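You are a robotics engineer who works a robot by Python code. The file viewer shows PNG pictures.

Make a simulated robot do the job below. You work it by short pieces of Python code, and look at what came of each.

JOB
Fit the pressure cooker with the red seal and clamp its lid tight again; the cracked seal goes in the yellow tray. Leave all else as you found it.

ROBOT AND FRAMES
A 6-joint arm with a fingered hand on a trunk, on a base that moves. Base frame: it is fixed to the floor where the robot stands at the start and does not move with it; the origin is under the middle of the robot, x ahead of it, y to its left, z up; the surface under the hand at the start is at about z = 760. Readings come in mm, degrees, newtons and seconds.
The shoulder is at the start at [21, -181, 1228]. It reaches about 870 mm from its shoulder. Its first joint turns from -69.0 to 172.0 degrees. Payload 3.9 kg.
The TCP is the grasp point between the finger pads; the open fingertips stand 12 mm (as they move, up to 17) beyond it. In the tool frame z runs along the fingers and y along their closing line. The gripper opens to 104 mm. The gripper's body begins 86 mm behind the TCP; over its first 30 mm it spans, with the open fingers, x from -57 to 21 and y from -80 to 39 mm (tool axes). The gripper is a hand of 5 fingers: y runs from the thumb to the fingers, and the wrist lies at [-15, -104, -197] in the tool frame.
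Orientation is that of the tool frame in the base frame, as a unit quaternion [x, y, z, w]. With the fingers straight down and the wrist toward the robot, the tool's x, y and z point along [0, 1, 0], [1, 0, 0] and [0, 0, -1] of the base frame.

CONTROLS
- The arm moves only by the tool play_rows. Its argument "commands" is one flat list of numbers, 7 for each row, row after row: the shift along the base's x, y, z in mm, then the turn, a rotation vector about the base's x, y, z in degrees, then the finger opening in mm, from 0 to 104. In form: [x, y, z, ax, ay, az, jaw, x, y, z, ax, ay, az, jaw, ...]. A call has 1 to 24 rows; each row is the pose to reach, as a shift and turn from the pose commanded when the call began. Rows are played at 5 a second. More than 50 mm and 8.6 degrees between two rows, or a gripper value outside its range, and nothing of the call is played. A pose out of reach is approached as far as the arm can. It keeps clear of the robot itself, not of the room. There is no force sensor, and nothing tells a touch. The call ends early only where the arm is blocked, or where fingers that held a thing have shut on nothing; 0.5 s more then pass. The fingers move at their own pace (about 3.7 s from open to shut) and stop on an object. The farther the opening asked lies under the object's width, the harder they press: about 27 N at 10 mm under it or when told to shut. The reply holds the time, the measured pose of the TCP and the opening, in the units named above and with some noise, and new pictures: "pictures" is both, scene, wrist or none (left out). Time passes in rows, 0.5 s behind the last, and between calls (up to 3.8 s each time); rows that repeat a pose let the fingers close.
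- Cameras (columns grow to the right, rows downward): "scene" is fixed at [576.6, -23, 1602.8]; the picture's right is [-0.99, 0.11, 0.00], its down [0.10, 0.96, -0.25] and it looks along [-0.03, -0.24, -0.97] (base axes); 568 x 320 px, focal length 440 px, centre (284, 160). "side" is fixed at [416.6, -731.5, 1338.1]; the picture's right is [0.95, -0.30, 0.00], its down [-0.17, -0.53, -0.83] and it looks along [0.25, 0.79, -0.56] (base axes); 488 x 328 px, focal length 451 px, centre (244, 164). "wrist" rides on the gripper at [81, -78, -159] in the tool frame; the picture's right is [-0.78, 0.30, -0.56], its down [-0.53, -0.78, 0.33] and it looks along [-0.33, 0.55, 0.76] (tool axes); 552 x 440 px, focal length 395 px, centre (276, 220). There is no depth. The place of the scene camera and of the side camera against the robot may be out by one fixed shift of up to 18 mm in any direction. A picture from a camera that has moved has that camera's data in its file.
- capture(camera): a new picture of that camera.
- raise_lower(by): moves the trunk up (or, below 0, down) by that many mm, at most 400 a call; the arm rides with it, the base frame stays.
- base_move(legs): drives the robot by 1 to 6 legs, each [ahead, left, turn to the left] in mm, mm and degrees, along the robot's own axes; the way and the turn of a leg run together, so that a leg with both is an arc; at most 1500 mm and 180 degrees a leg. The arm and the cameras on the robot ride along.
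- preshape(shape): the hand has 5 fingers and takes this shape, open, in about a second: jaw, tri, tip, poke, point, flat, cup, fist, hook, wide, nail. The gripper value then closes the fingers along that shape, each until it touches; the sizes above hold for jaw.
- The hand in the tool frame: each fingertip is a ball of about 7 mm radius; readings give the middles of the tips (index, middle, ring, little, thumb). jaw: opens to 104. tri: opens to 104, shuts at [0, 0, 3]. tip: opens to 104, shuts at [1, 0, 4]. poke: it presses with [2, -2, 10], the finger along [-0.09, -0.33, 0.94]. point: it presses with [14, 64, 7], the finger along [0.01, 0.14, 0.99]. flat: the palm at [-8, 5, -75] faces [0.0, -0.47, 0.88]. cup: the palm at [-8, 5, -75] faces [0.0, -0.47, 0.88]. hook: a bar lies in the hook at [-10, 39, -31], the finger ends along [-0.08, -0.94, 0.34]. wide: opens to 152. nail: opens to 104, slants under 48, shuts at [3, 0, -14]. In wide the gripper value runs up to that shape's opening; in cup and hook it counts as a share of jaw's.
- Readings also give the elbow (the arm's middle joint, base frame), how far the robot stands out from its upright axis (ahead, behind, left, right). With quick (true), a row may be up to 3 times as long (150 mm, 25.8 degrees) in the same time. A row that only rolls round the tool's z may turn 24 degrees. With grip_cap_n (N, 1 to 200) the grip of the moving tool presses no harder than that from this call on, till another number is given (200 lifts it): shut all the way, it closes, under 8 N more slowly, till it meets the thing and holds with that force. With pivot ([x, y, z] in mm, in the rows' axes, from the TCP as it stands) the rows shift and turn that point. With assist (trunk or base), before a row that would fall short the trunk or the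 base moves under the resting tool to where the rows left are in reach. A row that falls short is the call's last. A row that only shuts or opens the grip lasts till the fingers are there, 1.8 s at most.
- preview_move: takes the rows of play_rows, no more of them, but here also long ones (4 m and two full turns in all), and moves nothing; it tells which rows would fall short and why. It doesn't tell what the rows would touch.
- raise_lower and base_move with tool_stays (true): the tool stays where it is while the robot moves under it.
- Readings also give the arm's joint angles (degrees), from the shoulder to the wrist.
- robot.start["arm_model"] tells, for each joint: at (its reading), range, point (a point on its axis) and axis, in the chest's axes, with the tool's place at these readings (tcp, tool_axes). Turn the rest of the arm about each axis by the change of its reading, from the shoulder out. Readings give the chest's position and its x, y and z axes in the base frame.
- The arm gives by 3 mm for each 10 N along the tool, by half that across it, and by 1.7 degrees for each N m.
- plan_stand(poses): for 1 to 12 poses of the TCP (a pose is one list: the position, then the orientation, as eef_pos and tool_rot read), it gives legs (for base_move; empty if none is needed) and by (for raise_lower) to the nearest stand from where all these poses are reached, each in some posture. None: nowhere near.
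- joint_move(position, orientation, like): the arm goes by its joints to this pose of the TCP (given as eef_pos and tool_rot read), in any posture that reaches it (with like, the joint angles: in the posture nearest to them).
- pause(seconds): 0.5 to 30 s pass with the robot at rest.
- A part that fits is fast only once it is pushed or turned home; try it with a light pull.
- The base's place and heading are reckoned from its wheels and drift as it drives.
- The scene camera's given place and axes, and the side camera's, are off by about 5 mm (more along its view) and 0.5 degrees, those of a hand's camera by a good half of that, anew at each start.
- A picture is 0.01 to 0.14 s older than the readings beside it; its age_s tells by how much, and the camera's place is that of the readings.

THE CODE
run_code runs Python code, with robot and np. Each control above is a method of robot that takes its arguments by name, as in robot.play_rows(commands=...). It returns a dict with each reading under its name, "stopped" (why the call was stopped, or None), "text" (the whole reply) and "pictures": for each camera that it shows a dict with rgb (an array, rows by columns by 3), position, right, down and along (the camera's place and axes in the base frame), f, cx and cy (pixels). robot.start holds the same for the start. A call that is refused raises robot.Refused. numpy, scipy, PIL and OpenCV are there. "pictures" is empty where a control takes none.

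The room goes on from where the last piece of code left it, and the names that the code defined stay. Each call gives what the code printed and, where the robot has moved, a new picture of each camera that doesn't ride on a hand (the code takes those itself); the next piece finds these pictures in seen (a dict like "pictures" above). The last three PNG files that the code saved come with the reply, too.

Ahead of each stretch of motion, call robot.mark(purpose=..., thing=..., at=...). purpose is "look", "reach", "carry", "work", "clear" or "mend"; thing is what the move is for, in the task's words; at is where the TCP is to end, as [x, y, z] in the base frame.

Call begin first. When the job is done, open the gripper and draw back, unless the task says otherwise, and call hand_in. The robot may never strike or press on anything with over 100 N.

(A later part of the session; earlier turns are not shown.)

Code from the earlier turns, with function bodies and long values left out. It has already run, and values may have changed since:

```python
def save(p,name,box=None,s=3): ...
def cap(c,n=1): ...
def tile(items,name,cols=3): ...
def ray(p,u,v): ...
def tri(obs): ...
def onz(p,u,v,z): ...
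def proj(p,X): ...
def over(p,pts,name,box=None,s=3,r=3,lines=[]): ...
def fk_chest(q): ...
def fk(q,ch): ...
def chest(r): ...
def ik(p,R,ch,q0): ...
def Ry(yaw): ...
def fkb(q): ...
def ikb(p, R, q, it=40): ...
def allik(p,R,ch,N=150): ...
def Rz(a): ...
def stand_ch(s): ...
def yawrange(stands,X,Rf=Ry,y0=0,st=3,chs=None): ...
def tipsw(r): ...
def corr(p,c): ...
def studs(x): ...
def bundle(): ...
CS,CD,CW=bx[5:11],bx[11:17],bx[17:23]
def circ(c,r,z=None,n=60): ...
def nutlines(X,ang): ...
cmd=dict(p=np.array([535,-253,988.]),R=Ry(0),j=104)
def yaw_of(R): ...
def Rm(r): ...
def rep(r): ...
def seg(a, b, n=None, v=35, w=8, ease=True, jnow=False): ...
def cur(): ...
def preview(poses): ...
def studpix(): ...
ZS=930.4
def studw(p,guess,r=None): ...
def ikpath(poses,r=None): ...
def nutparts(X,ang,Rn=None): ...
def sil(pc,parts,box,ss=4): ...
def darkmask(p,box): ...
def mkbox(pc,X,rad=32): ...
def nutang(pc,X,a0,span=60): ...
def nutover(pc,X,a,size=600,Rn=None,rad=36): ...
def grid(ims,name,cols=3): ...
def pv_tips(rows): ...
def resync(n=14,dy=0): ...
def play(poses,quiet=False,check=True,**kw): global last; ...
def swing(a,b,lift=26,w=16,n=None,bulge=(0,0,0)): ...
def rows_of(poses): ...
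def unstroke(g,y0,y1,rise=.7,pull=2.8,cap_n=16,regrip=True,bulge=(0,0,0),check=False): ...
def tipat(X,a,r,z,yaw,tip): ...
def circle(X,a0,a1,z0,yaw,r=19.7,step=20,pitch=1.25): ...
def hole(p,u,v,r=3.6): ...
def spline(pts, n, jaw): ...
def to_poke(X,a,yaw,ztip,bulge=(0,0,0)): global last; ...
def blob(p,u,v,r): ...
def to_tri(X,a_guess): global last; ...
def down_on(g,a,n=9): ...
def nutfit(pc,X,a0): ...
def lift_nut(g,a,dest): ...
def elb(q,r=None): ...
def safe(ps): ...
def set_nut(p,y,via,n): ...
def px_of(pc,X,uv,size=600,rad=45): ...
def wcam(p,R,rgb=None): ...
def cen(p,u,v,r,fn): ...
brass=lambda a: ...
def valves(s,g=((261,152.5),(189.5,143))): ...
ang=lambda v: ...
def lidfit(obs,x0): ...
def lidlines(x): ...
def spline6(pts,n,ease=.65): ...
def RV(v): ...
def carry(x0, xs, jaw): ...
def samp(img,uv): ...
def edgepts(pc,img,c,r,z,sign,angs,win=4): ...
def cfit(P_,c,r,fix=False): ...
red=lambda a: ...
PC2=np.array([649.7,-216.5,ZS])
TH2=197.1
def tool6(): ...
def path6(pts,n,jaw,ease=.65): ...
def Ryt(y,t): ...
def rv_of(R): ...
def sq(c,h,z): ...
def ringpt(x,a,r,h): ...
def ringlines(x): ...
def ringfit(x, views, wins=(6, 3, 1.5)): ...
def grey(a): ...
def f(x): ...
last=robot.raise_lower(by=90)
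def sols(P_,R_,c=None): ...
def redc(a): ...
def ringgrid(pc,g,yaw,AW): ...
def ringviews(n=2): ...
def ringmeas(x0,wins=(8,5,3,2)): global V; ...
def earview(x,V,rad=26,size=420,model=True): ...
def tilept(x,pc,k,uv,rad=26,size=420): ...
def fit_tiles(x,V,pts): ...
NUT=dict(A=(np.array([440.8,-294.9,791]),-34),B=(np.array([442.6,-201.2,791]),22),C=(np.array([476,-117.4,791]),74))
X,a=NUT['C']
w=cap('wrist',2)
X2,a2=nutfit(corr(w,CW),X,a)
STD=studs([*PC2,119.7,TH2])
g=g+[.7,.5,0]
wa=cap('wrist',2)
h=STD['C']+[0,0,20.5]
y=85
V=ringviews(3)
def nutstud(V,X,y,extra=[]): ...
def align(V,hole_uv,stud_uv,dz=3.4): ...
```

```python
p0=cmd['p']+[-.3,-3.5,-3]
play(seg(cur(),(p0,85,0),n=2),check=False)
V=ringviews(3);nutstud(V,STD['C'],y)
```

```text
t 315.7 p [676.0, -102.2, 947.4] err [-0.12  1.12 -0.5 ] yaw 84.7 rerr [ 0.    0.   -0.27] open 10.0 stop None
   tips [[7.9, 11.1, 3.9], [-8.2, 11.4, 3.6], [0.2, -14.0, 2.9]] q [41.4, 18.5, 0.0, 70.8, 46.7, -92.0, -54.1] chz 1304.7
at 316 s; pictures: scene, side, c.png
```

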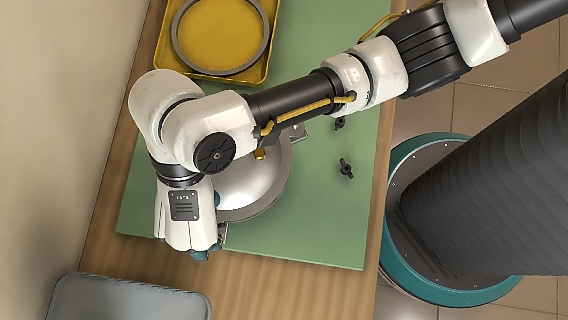

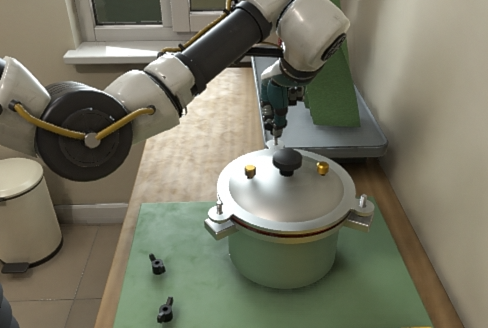

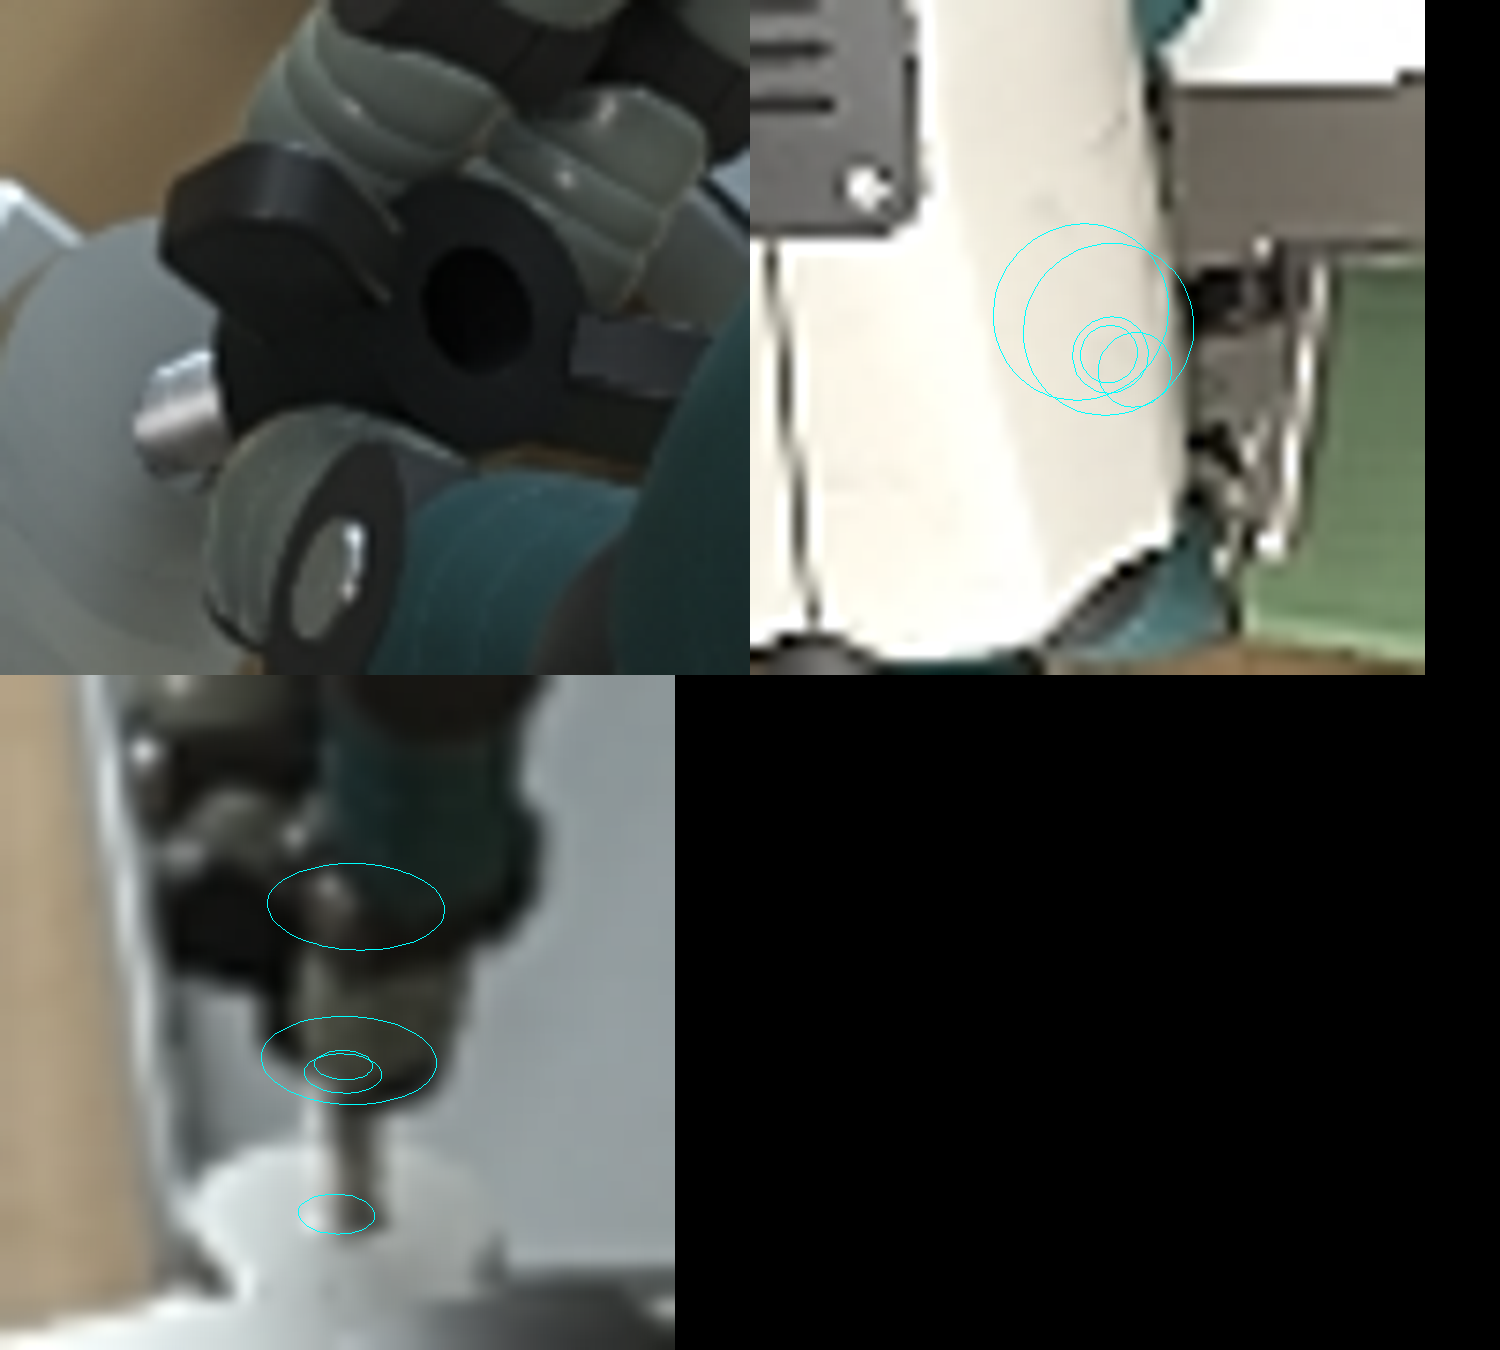

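```python
Xn,Xs=align(V,(477,309),(182,421))
dv=np.clip((Xs-Xn)*[1,1,0]*.7,-1,1)
p0=cmd['p']+dv
play([(p0-[0,0,dz],Ry(85),0) for dz in (1,2.5,4.5,6.5,8)],check=False)
V=ringviews(2);nutstud(V,STD['C'],y)
```

```text
nut [ 675.04 -103.33  951.3 ] rel [-1.08 -0.    3.4 ] stud [ 674.9 -103.7  912.5] diff [-0.14 -0.38]
t 317.1 p [676.0, -103.4, 941.9] err [-0.03  0.18  2.  ] yaw 84.7 rerr [ 0.22 -0.24 -0.27] open 11.5 stop None
   tips [[8.7, 10.3, 3.2], [-8.8, 10.7, 3.4], [0.2, -14.0, 2.9]] q [41.4, 18.6, 0.0, 69.5, 46.7, -91.0, -55.0] chz 1305.3
at 317 s; pictures: scene, side, c.png
```

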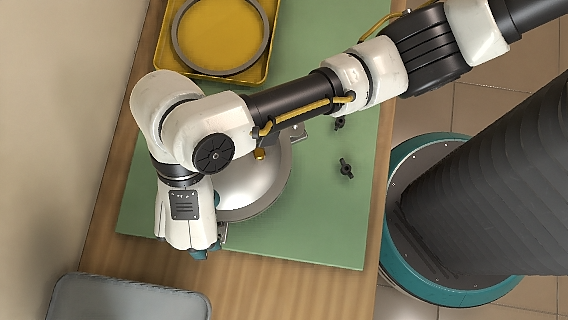

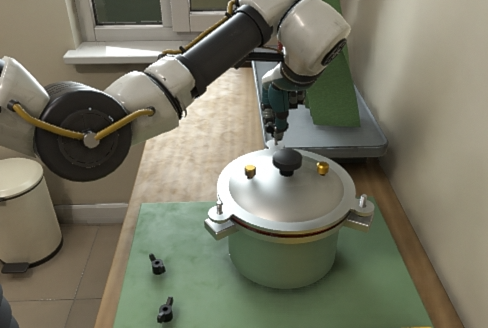

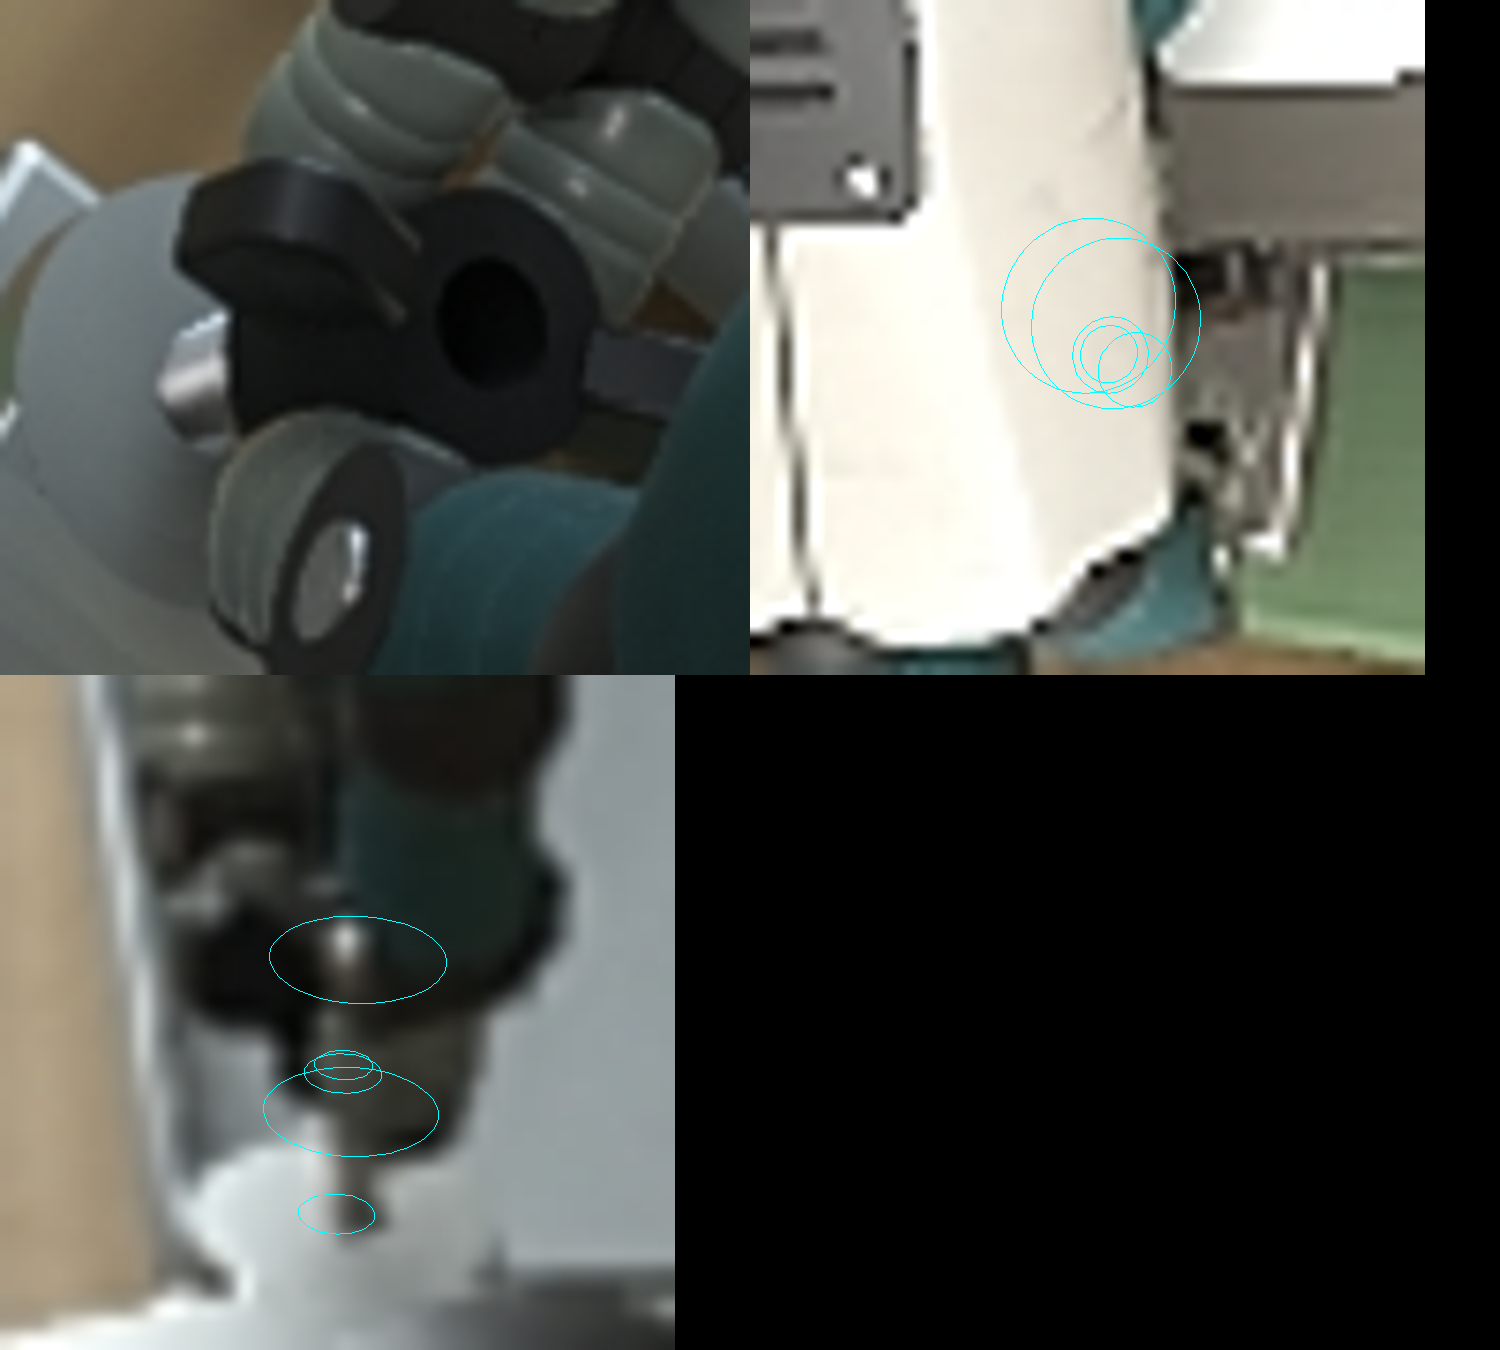

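```python
sv=cmd['p'].copy();cmd['p']=np.array(last['eef_pos'])
Xn,Xs=align(V,(493,321),(205,386),4.2)
cmd['p']=sv
```

```text
nut [ 675.82 -104.04  946.1 ] rel [-0.18 -0.64  4.2 ] stud [ 673.02 -102.92  912.5 ] diff [-2.8   1.13]
at 317 s; pictures: c.png
```

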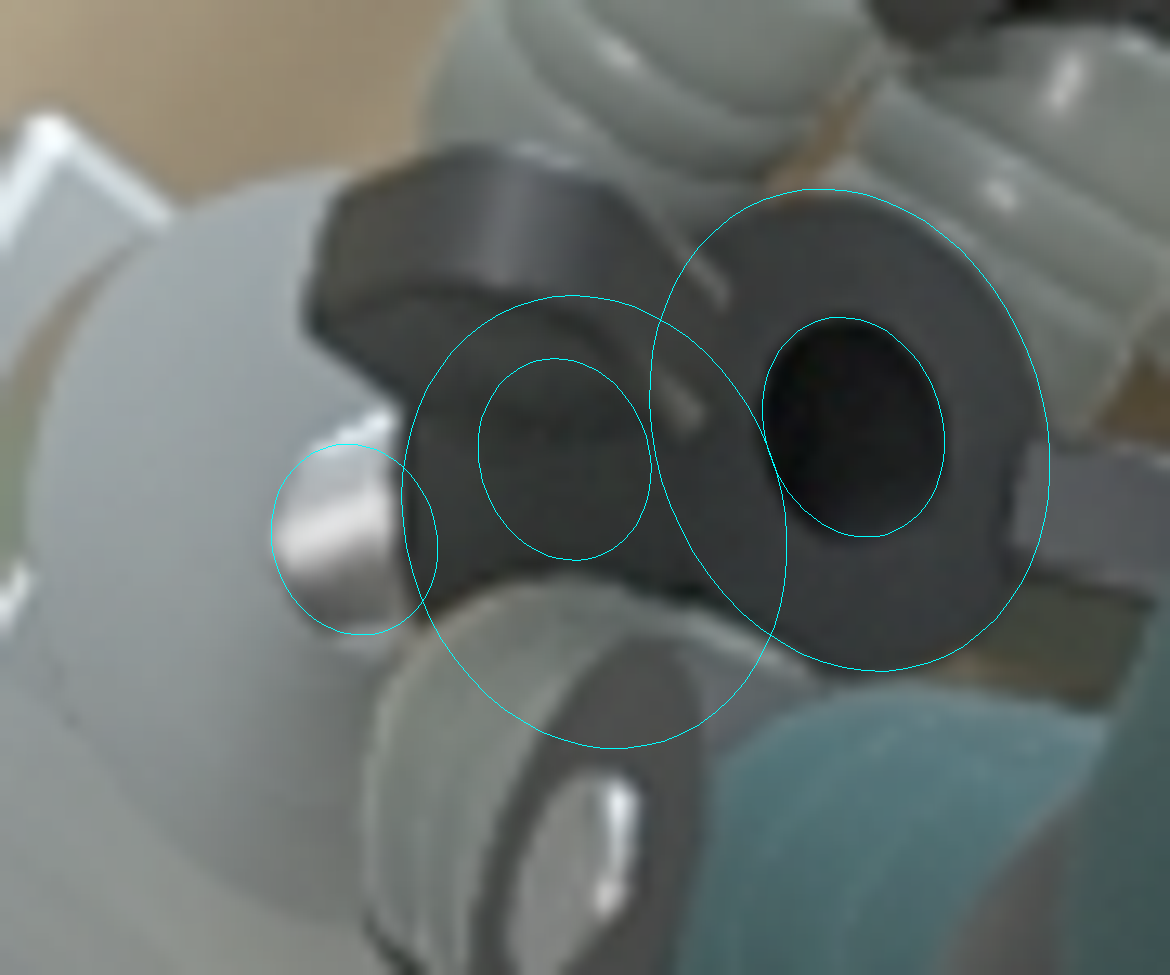

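```python
p0=cmd['p'].copy()
play([(p0+[-.8,.5,2],Ry(85),0),(p0+[-2.0,1.2,2],Ry(85),0)],check=False)
V=ringviews(2);nutstud(V,STD['C'],y)
```

```text
t 317.9 p [675.2, -101.7, 943.0] err [1.17 0.68 1.1 ] yaw 84.7 rerr [ 0.11 -0.12 -0.27] open 11.1 stop None
   tips [[8.7, 10.3, 3.2], [-8.3, 12.0, 4.4], [-0.9, -13.3, 2.7]] q [41.0, 18.4, 0.0, 70.4, 46.6, -91.3, -54.6] chz 1305.0
at 318 s; pictures: scene, side, c.png
```

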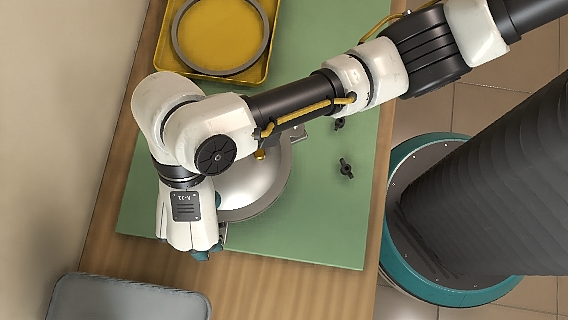

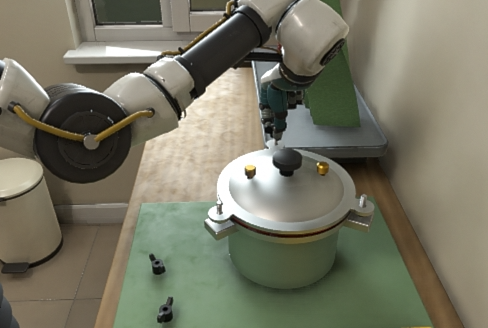

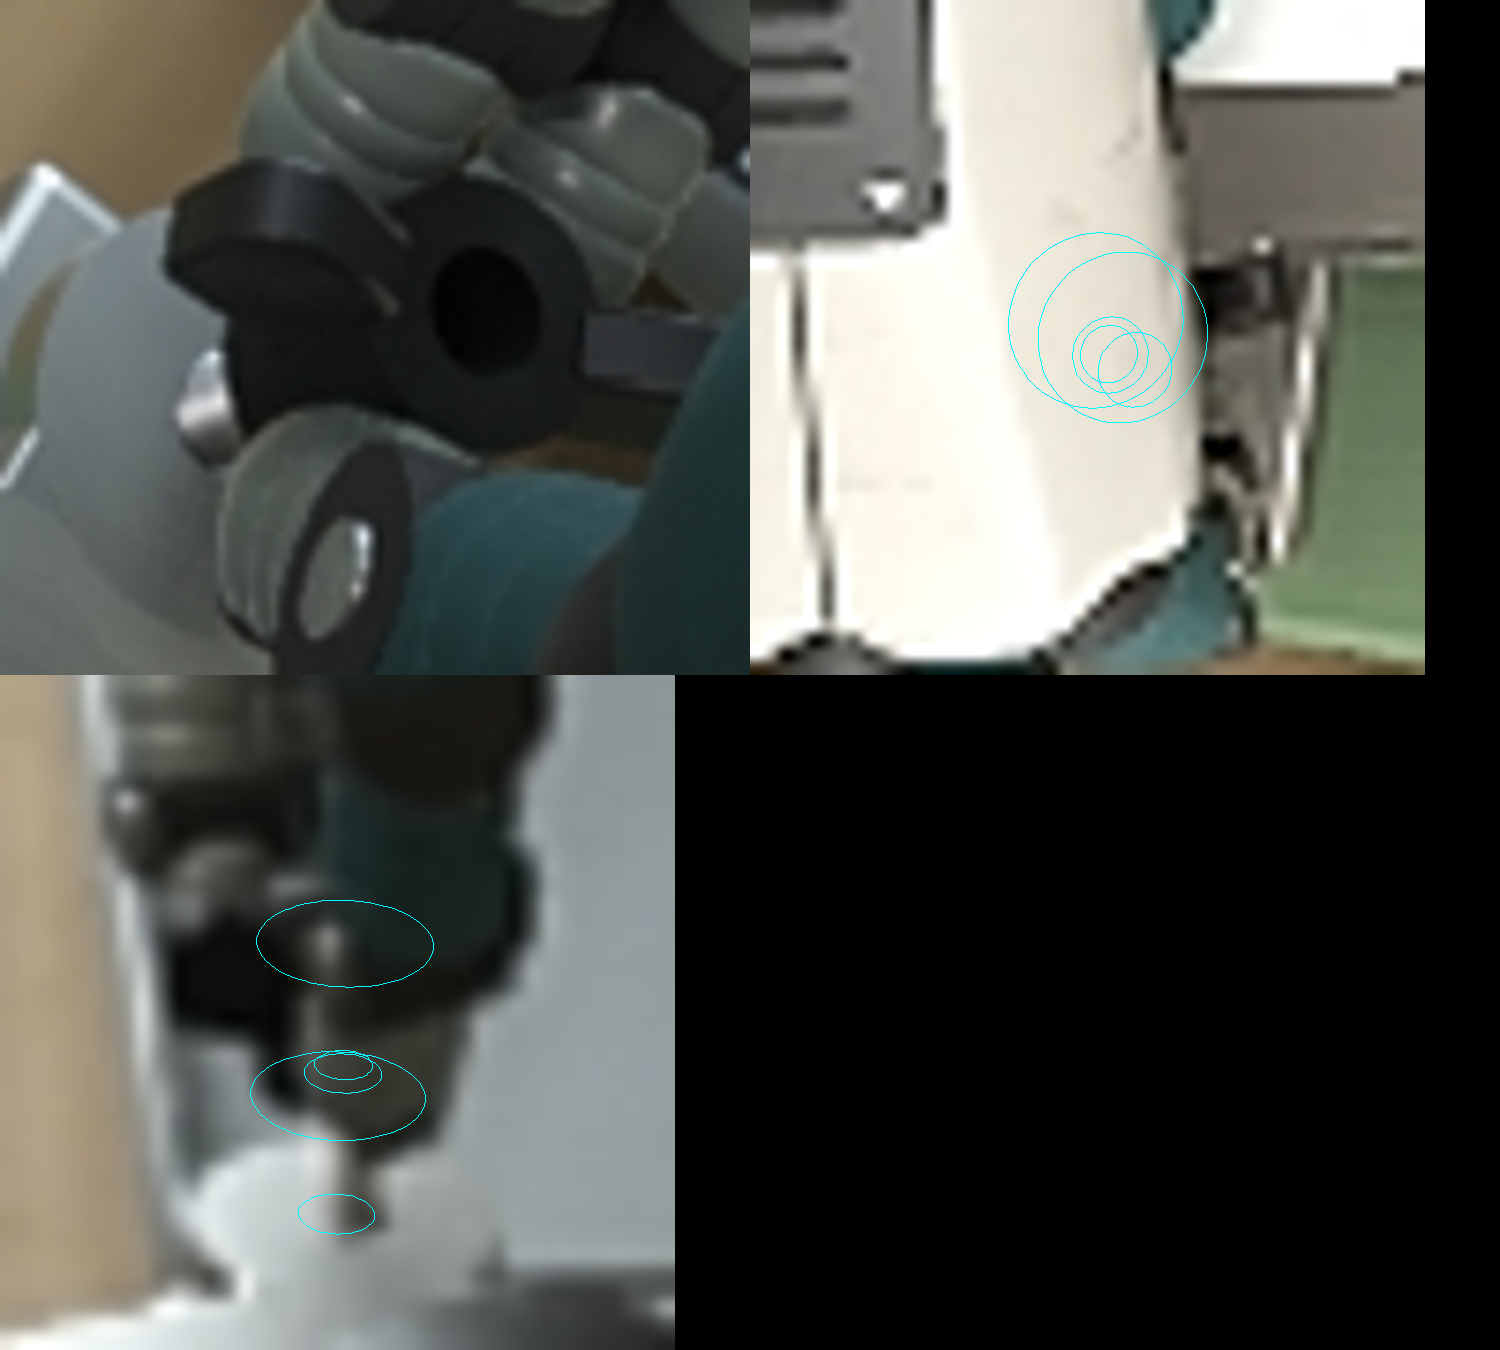

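```python
Xn,Xs=align(V,(486,310),(225,404),3.8)
p0=cmd['p'].copy()
play(seg(cur(),(p0+[0.2,0.2,-5.5],65,0),n=4,ease=False),check=False)
V=ringviews(2);nutstud(V,STD['C'],y)
```

```text
nut [ 673.38 -102.36  945.7 ] rel [-0.65  0.02  3.8 ] stud [ 673.   -102.51  912.5 ] diff [-0.39 -0.15]
t 319.0 p [673.5, -101.8, 936.7] err [-0.73  0.38  0.3 ] yaw 65.0 rerr [ 0.42 -0.21  0.04] open 10.7 stop None
   tips [[9.6, 10.2, 4.2], [-9.1, 12.6, 3.7], [-1.3, -12.5, 2.8]] q [33.8, 17.1, 0.0, 80.8, 37.5, -83.7, -34.2] chz 1305.0
at 319 s; pictures: scene, side, c.png
```

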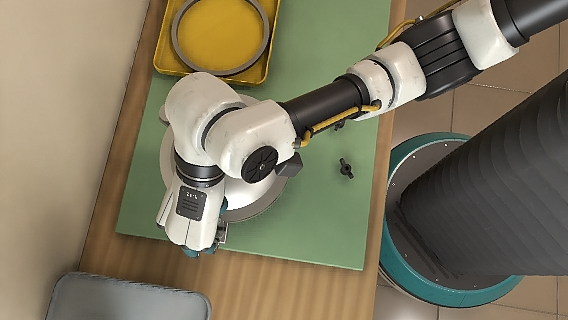

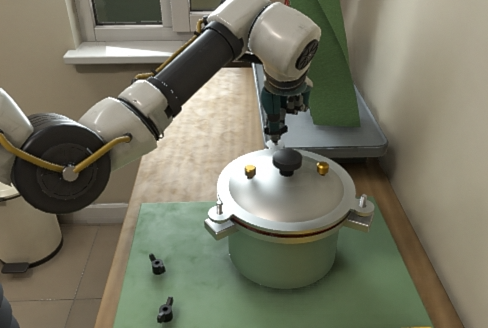

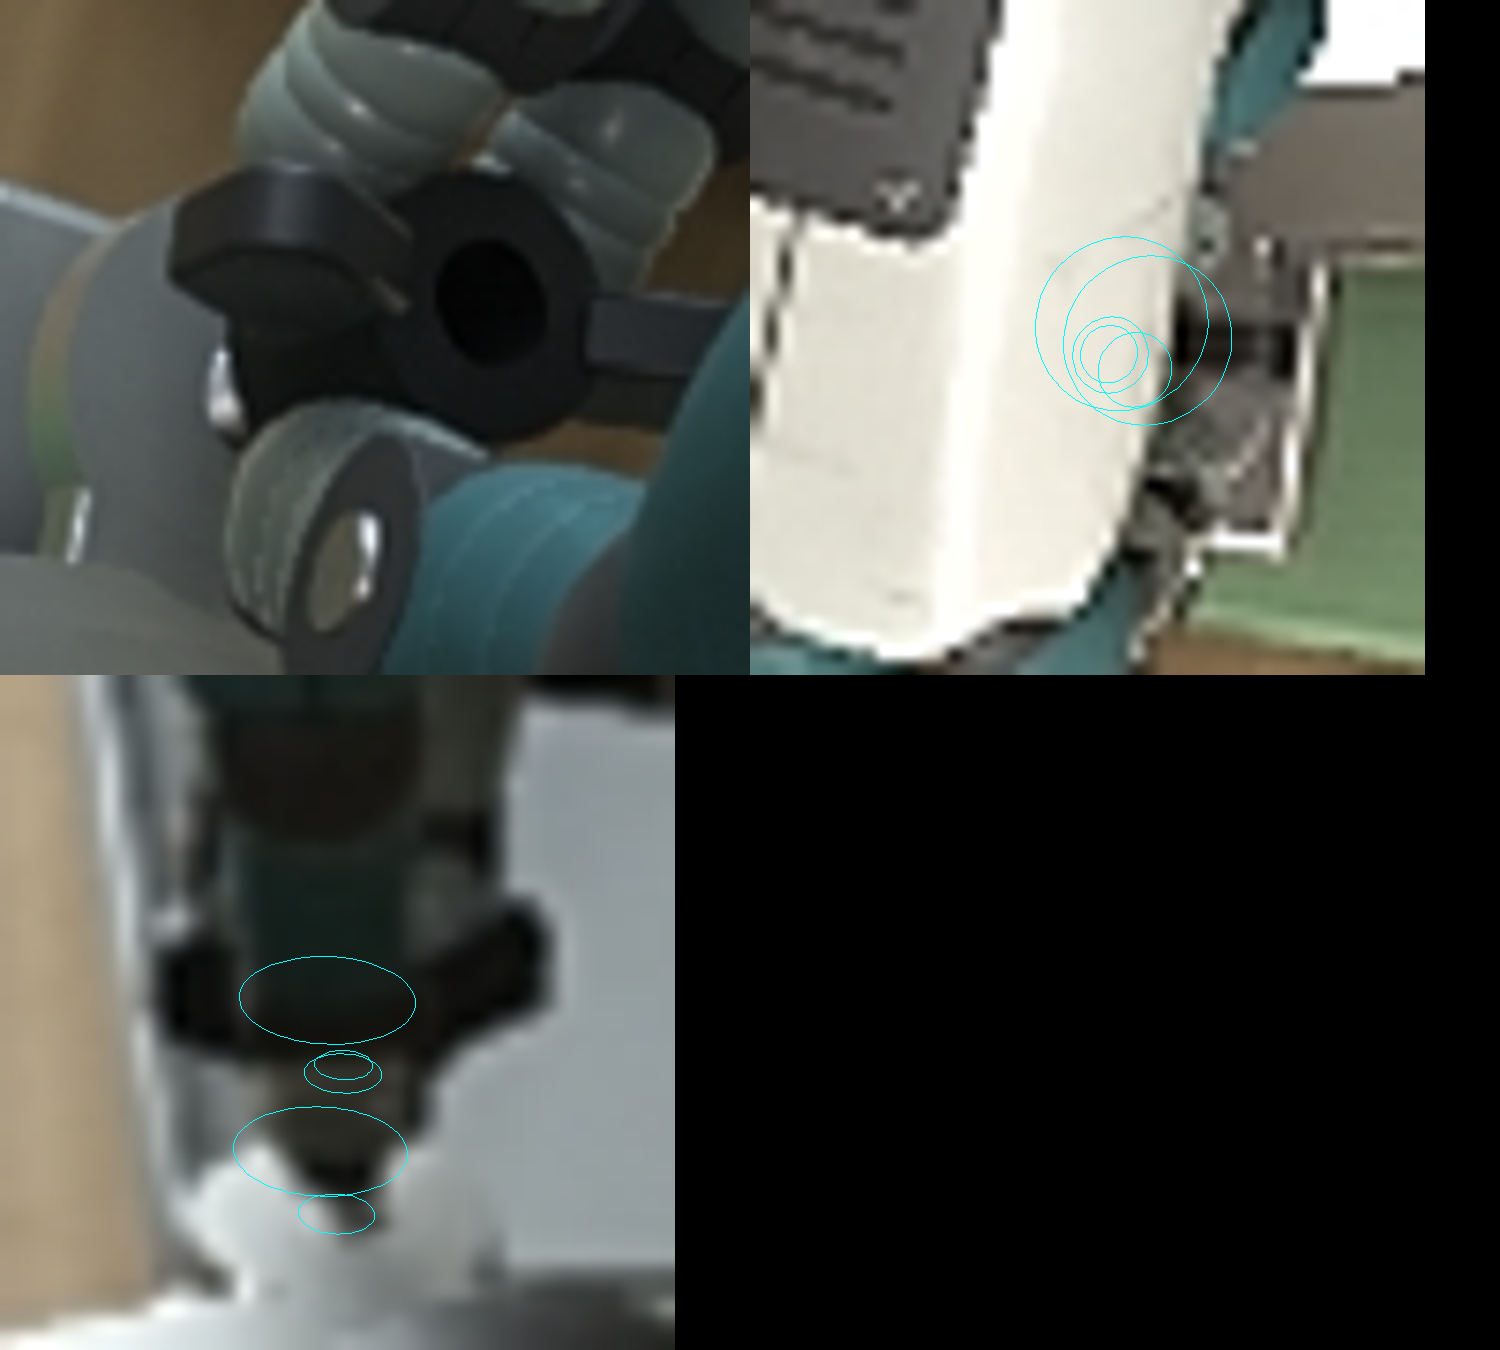

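```python
robot.mark(purpose='work',thing='left wing nut: start on the thread',at=[675,-101.5,930])
m=(np.array([674.6,-102,930.6]),40,0);e=(np.array([675.3,-101.5,930.2]),-45,0)
play(safe(seg(cur(),m,n=4,ease=False)+seg(m,e,n=11,ease=False)),check=False)
wa=cap('wrist',2)
play([(e[0]+[0,0,3.5],Ry(-45),0)],check=False)
V=ringviews(2);nutstud(V,STD['C'],y,[corr(wa,CW)])
```

```text
t 322.4 p [674.2, -99.6, 929.5] err [-1.1  1.9 -0.7] yaw -45.1 rerr [ 0.03 -0.36 -0.08] open 10.4 stop None
   tips [[6.9, 10.9, 4.2], [-8.9, 12.0, 3.5], [-0.1, -13.3, 3.3]] q [39.5, -4.8, 0.0, 61.2, -40.0, -90.5, 74.2] chz 1304.9
t 323.0 p [675.3, -99.5, 932.4] err [ 0.   2.  -1.3] yaw -45.1 rerr [ 0.04 -0.11 -0.08] open 10.3 stop None
   tips [[6.9, 10.9, 4.2], [-8.9, 12.0, 3.5], [-0.1, -13.3, 3.3]] q [39.6, -4.7, 0.0, 61.4, -39.8, -90.9, 73.9] chz 1305.1
at 323 s; pictures: scene, side, c.png
```

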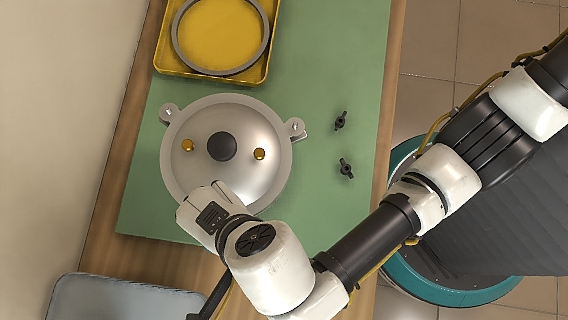

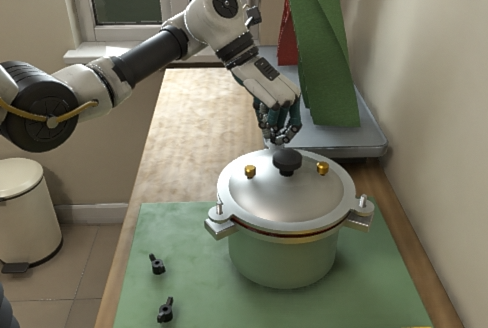

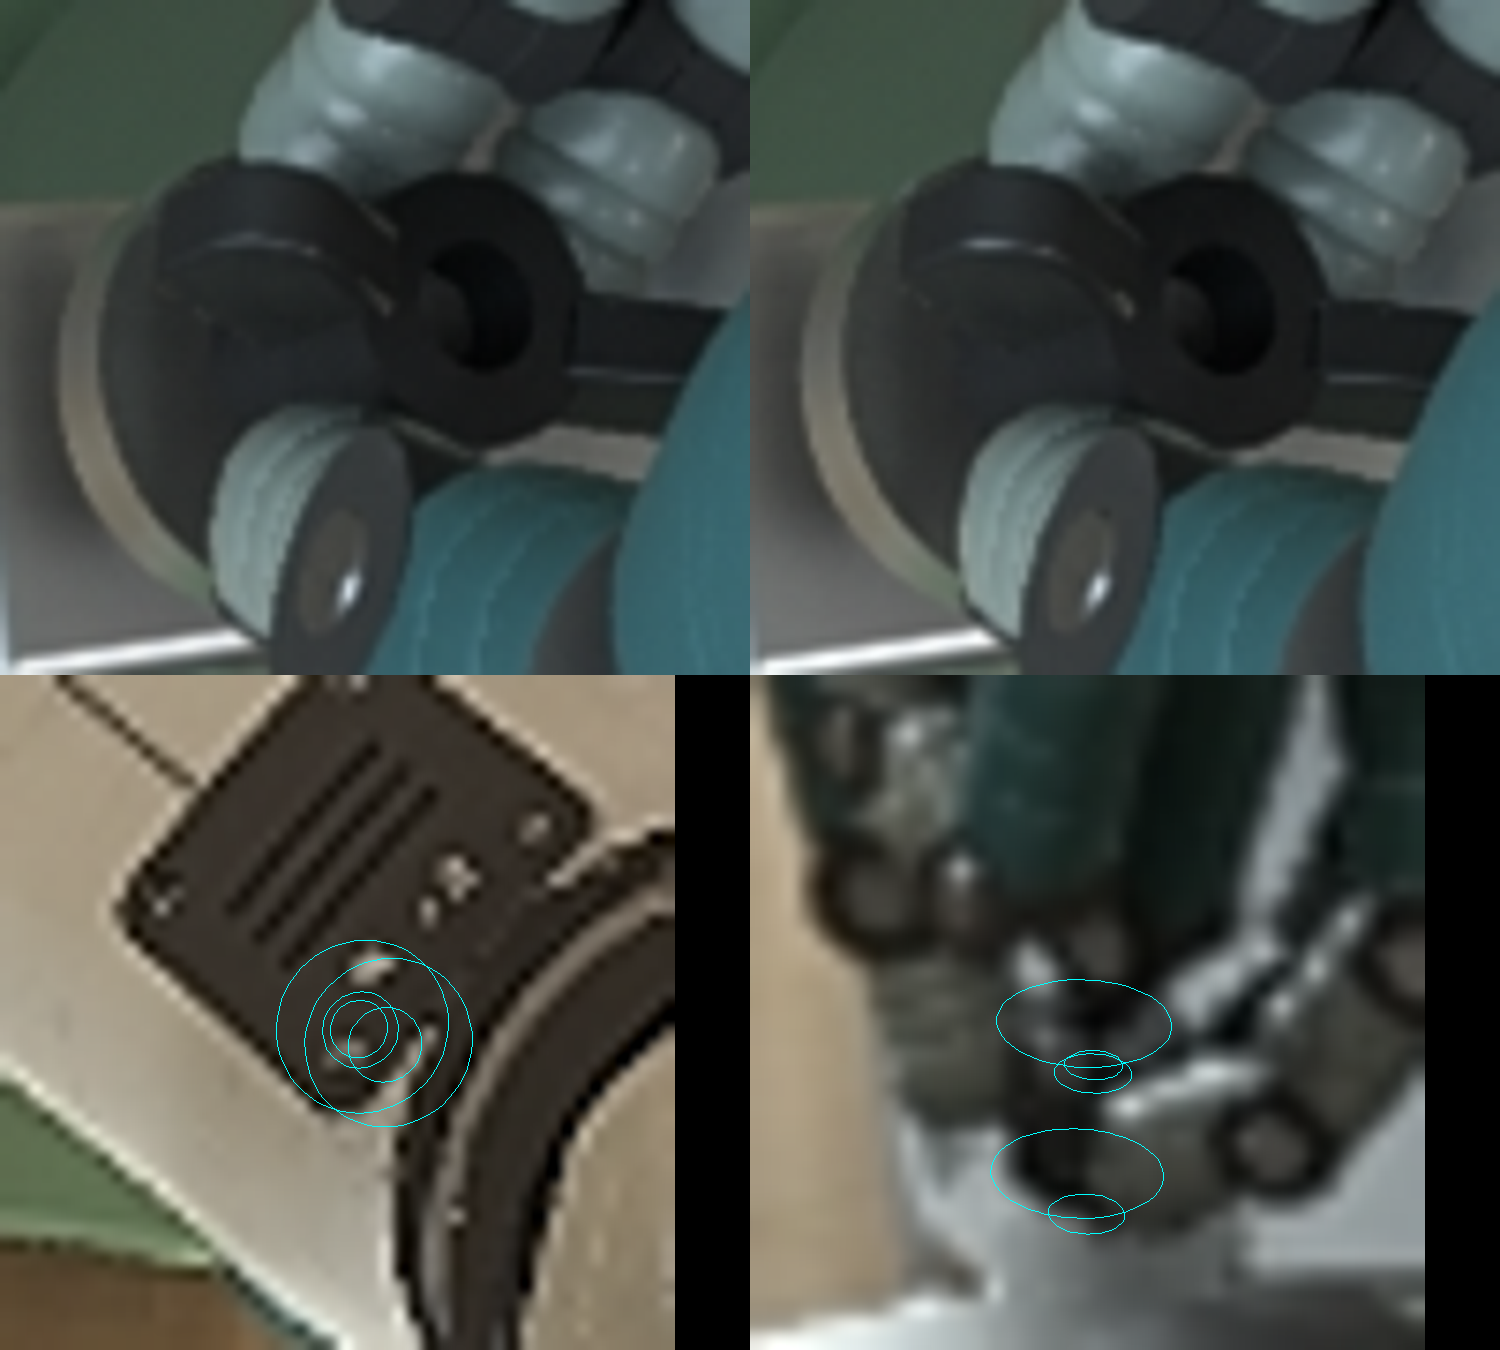

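```python
import inspect
print(cmd, cur() if callable(cur) else None)
print(NUT, STD, ZS)
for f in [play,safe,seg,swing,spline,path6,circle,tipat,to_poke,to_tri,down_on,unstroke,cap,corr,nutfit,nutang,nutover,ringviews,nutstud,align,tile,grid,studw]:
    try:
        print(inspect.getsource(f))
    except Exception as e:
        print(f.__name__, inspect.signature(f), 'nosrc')
```

```text
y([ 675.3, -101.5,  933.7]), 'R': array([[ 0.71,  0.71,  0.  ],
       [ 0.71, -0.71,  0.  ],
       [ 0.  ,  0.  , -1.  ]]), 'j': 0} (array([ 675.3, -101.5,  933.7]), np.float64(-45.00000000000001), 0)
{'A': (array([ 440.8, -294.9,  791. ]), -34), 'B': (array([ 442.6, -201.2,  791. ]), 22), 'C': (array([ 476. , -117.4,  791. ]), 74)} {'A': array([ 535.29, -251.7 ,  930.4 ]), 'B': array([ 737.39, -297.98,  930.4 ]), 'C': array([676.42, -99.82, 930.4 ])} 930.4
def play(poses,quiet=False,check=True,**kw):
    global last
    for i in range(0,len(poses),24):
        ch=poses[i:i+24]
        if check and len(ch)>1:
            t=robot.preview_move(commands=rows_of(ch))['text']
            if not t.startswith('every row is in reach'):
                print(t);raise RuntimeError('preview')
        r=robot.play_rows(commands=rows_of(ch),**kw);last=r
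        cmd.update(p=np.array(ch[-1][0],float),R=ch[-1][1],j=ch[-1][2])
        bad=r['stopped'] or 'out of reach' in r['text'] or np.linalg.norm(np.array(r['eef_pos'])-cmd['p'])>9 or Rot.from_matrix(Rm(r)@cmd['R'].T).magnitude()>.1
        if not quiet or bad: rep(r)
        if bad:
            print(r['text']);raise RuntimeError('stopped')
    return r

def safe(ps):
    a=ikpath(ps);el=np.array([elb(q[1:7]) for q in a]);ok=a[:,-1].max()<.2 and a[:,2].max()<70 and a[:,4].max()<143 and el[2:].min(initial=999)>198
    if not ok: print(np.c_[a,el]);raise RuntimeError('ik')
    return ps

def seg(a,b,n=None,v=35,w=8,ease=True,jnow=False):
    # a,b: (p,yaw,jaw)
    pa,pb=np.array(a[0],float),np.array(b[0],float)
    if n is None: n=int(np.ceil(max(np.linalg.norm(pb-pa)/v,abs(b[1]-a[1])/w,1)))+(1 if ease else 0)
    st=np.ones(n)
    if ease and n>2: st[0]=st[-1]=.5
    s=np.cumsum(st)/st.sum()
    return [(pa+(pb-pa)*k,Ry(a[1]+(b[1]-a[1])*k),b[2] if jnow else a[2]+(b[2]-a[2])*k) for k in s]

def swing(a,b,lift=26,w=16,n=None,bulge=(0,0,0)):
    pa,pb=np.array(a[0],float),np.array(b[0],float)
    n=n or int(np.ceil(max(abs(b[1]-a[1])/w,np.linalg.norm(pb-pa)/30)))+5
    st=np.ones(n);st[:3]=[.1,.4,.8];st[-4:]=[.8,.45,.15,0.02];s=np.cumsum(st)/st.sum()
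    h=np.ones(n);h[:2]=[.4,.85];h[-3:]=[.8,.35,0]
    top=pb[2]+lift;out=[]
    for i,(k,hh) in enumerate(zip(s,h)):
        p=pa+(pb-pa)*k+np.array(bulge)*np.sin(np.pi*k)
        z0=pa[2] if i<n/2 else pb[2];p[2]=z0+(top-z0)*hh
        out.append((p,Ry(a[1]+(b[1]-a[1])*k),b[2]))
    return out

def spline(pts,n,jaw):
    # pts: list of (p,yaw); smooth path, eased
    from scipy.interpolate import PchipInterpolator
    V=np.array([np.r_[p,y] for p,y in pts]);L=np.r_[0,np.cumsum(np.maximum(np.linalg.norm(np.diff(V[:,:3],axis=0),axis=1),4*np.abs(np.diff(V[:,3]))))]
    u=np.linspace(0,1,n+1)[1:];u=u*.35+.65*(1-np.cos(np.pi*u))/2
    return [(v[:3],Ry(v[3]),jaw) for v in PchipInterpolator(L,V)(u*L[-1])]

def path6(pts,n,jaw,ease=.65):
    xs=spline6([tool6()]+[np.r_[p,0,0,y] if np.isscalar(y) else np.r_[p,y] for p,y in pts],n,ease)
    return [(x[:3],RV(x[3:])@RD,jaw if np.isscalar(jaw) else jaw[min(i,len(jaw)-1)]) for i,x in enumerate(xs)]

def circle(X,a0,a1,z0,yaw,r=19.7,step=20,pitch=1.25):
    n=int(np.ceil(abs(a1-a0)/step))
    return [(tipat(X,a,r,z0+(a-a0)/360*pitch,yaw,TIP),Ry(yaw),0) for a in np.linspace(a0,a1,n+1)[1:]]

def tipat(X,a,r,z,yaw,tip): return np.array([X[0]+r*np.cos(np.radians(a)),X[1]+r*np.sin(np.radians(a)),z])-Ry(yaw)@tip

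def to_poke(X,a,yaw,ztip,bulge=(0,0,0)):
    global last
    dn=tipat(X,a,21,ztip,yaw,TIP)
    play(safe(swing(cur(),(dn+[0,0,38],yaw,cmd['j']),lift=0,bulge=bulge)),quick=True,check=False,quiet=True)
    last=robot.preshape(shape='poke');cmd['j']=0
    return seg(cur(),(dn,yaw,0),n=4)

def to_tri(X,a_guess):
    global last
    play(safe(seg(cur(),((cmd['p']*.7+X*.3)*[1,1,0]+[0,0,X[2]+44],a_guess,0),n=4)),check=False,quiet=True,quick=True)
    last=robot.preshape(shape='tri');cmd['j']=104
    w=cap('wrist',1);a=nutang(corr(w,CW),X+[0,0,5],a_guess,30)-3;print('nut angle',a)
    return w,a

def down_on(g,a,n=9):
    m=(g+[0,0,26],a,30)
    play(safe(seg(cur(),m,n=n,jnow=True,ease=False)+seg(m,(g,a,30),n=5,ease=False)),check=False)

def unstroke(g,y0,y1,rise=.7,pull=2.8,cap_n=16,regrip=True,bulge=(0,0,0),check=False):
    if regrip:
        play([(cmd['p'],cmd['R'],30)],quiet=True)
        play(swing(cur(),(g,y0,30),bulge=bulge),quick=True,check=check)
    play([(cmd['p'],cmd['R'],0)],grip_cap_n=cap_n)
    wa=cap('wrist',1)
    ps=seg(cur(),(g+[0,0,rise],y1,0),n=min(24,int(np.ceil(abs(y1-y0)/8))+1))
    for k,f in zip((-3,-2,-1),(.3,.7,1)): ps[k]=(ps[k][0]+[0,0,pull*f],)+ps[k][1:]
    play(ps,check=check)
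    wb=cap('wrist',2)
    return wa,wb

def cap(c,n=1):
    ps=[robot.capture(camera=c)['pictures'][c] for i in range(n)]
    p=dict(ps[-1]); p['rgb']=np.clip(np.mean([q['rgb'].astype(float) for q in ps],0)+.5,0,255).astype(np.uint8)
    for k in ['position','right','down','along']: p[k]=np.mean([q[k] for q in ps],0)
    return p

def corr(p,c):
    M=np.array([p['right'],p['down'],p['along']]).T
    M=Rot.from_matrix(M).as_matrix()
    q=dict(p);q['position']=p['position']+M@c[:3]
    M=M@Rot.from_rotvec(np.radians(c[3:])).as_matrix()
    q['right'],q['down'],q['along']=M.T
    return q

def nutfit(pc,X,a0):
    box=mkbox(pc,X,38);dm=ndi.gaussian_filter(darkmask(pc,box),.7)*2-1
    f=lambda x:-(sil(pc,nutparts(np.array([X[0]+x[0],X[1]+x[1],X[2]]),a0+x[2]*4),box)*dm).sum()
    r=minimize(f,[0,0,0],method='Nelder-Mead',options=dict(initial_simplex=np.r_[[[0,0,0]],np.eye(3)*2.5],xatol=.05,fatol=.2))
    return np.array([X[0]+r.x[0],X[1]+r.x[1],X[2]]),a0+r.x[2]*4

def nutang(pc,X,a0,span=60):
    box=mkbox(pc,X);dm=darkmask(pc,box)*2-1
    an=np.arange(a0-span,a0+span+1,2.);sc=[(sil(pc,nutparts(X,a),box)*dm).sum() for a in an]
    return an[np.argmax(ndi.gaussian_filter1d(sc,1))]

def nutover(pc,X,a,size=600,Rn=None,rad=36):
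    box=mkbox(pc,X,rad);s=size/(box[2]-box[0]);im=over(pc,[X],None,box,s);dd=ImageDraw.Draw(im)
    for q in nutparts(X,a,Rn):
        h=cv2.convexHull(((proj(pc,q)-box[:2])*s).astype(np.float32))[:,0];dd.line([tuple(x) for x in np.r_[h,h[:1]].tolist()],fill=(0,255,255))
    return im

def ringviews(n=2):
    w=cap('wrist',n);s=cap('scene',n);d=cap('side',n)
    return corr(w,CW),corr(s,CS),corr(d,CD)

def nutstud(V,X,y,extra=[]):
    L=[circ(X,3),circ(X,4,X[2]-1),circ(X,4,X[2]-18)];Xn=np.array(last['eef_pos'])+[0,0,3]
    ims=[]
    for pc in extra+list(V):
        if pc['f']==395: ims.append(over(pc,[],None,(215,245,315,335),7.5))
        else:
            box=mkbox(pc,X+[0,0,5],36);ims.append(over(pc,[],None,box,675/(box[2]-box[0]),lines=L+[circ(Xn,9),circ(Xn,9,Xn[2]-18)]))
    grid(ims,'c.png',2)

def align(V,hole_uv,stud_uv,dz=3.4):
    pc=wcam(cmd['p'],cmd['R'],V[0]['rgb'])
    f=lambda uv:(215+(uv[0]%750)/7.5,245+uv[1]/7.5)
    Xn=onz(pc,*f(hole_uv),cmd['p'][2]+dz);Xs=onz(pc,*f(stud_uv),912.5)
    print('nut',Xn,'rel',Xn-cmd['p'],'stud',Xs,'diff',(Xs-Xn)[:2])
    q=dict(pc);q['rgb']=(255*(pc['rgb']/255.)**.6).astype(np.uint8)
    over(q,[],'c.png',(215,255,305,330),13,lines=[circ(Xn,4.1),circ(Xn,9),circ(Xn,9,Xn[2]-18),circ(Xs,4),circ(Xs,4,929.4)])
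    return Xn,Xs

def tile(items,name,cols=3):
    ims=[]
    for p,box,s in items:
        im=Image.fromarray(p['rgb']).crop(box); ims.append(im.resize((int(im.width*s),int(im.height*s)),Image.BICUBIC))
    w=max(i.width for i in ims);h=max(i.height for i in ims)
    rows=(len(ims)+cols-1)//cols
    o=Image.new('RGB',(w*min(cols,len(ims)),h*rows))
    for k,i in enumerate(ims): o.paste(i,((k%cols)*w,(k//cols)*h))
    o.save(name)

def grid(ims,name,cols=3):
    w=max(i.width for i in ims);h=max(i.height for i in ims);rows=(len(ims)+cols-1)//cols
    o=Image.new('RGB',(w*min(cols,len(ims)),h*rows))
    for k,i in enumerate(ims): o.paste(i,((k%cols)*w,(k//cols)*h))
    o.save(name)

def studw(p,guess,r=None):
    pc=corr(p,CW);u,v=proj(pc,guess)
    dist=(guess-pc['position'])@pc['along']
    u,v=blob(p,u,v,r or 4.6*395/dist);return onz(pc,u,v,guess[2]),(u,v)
at 323 s; pictures: none, as the robot has not moved
```

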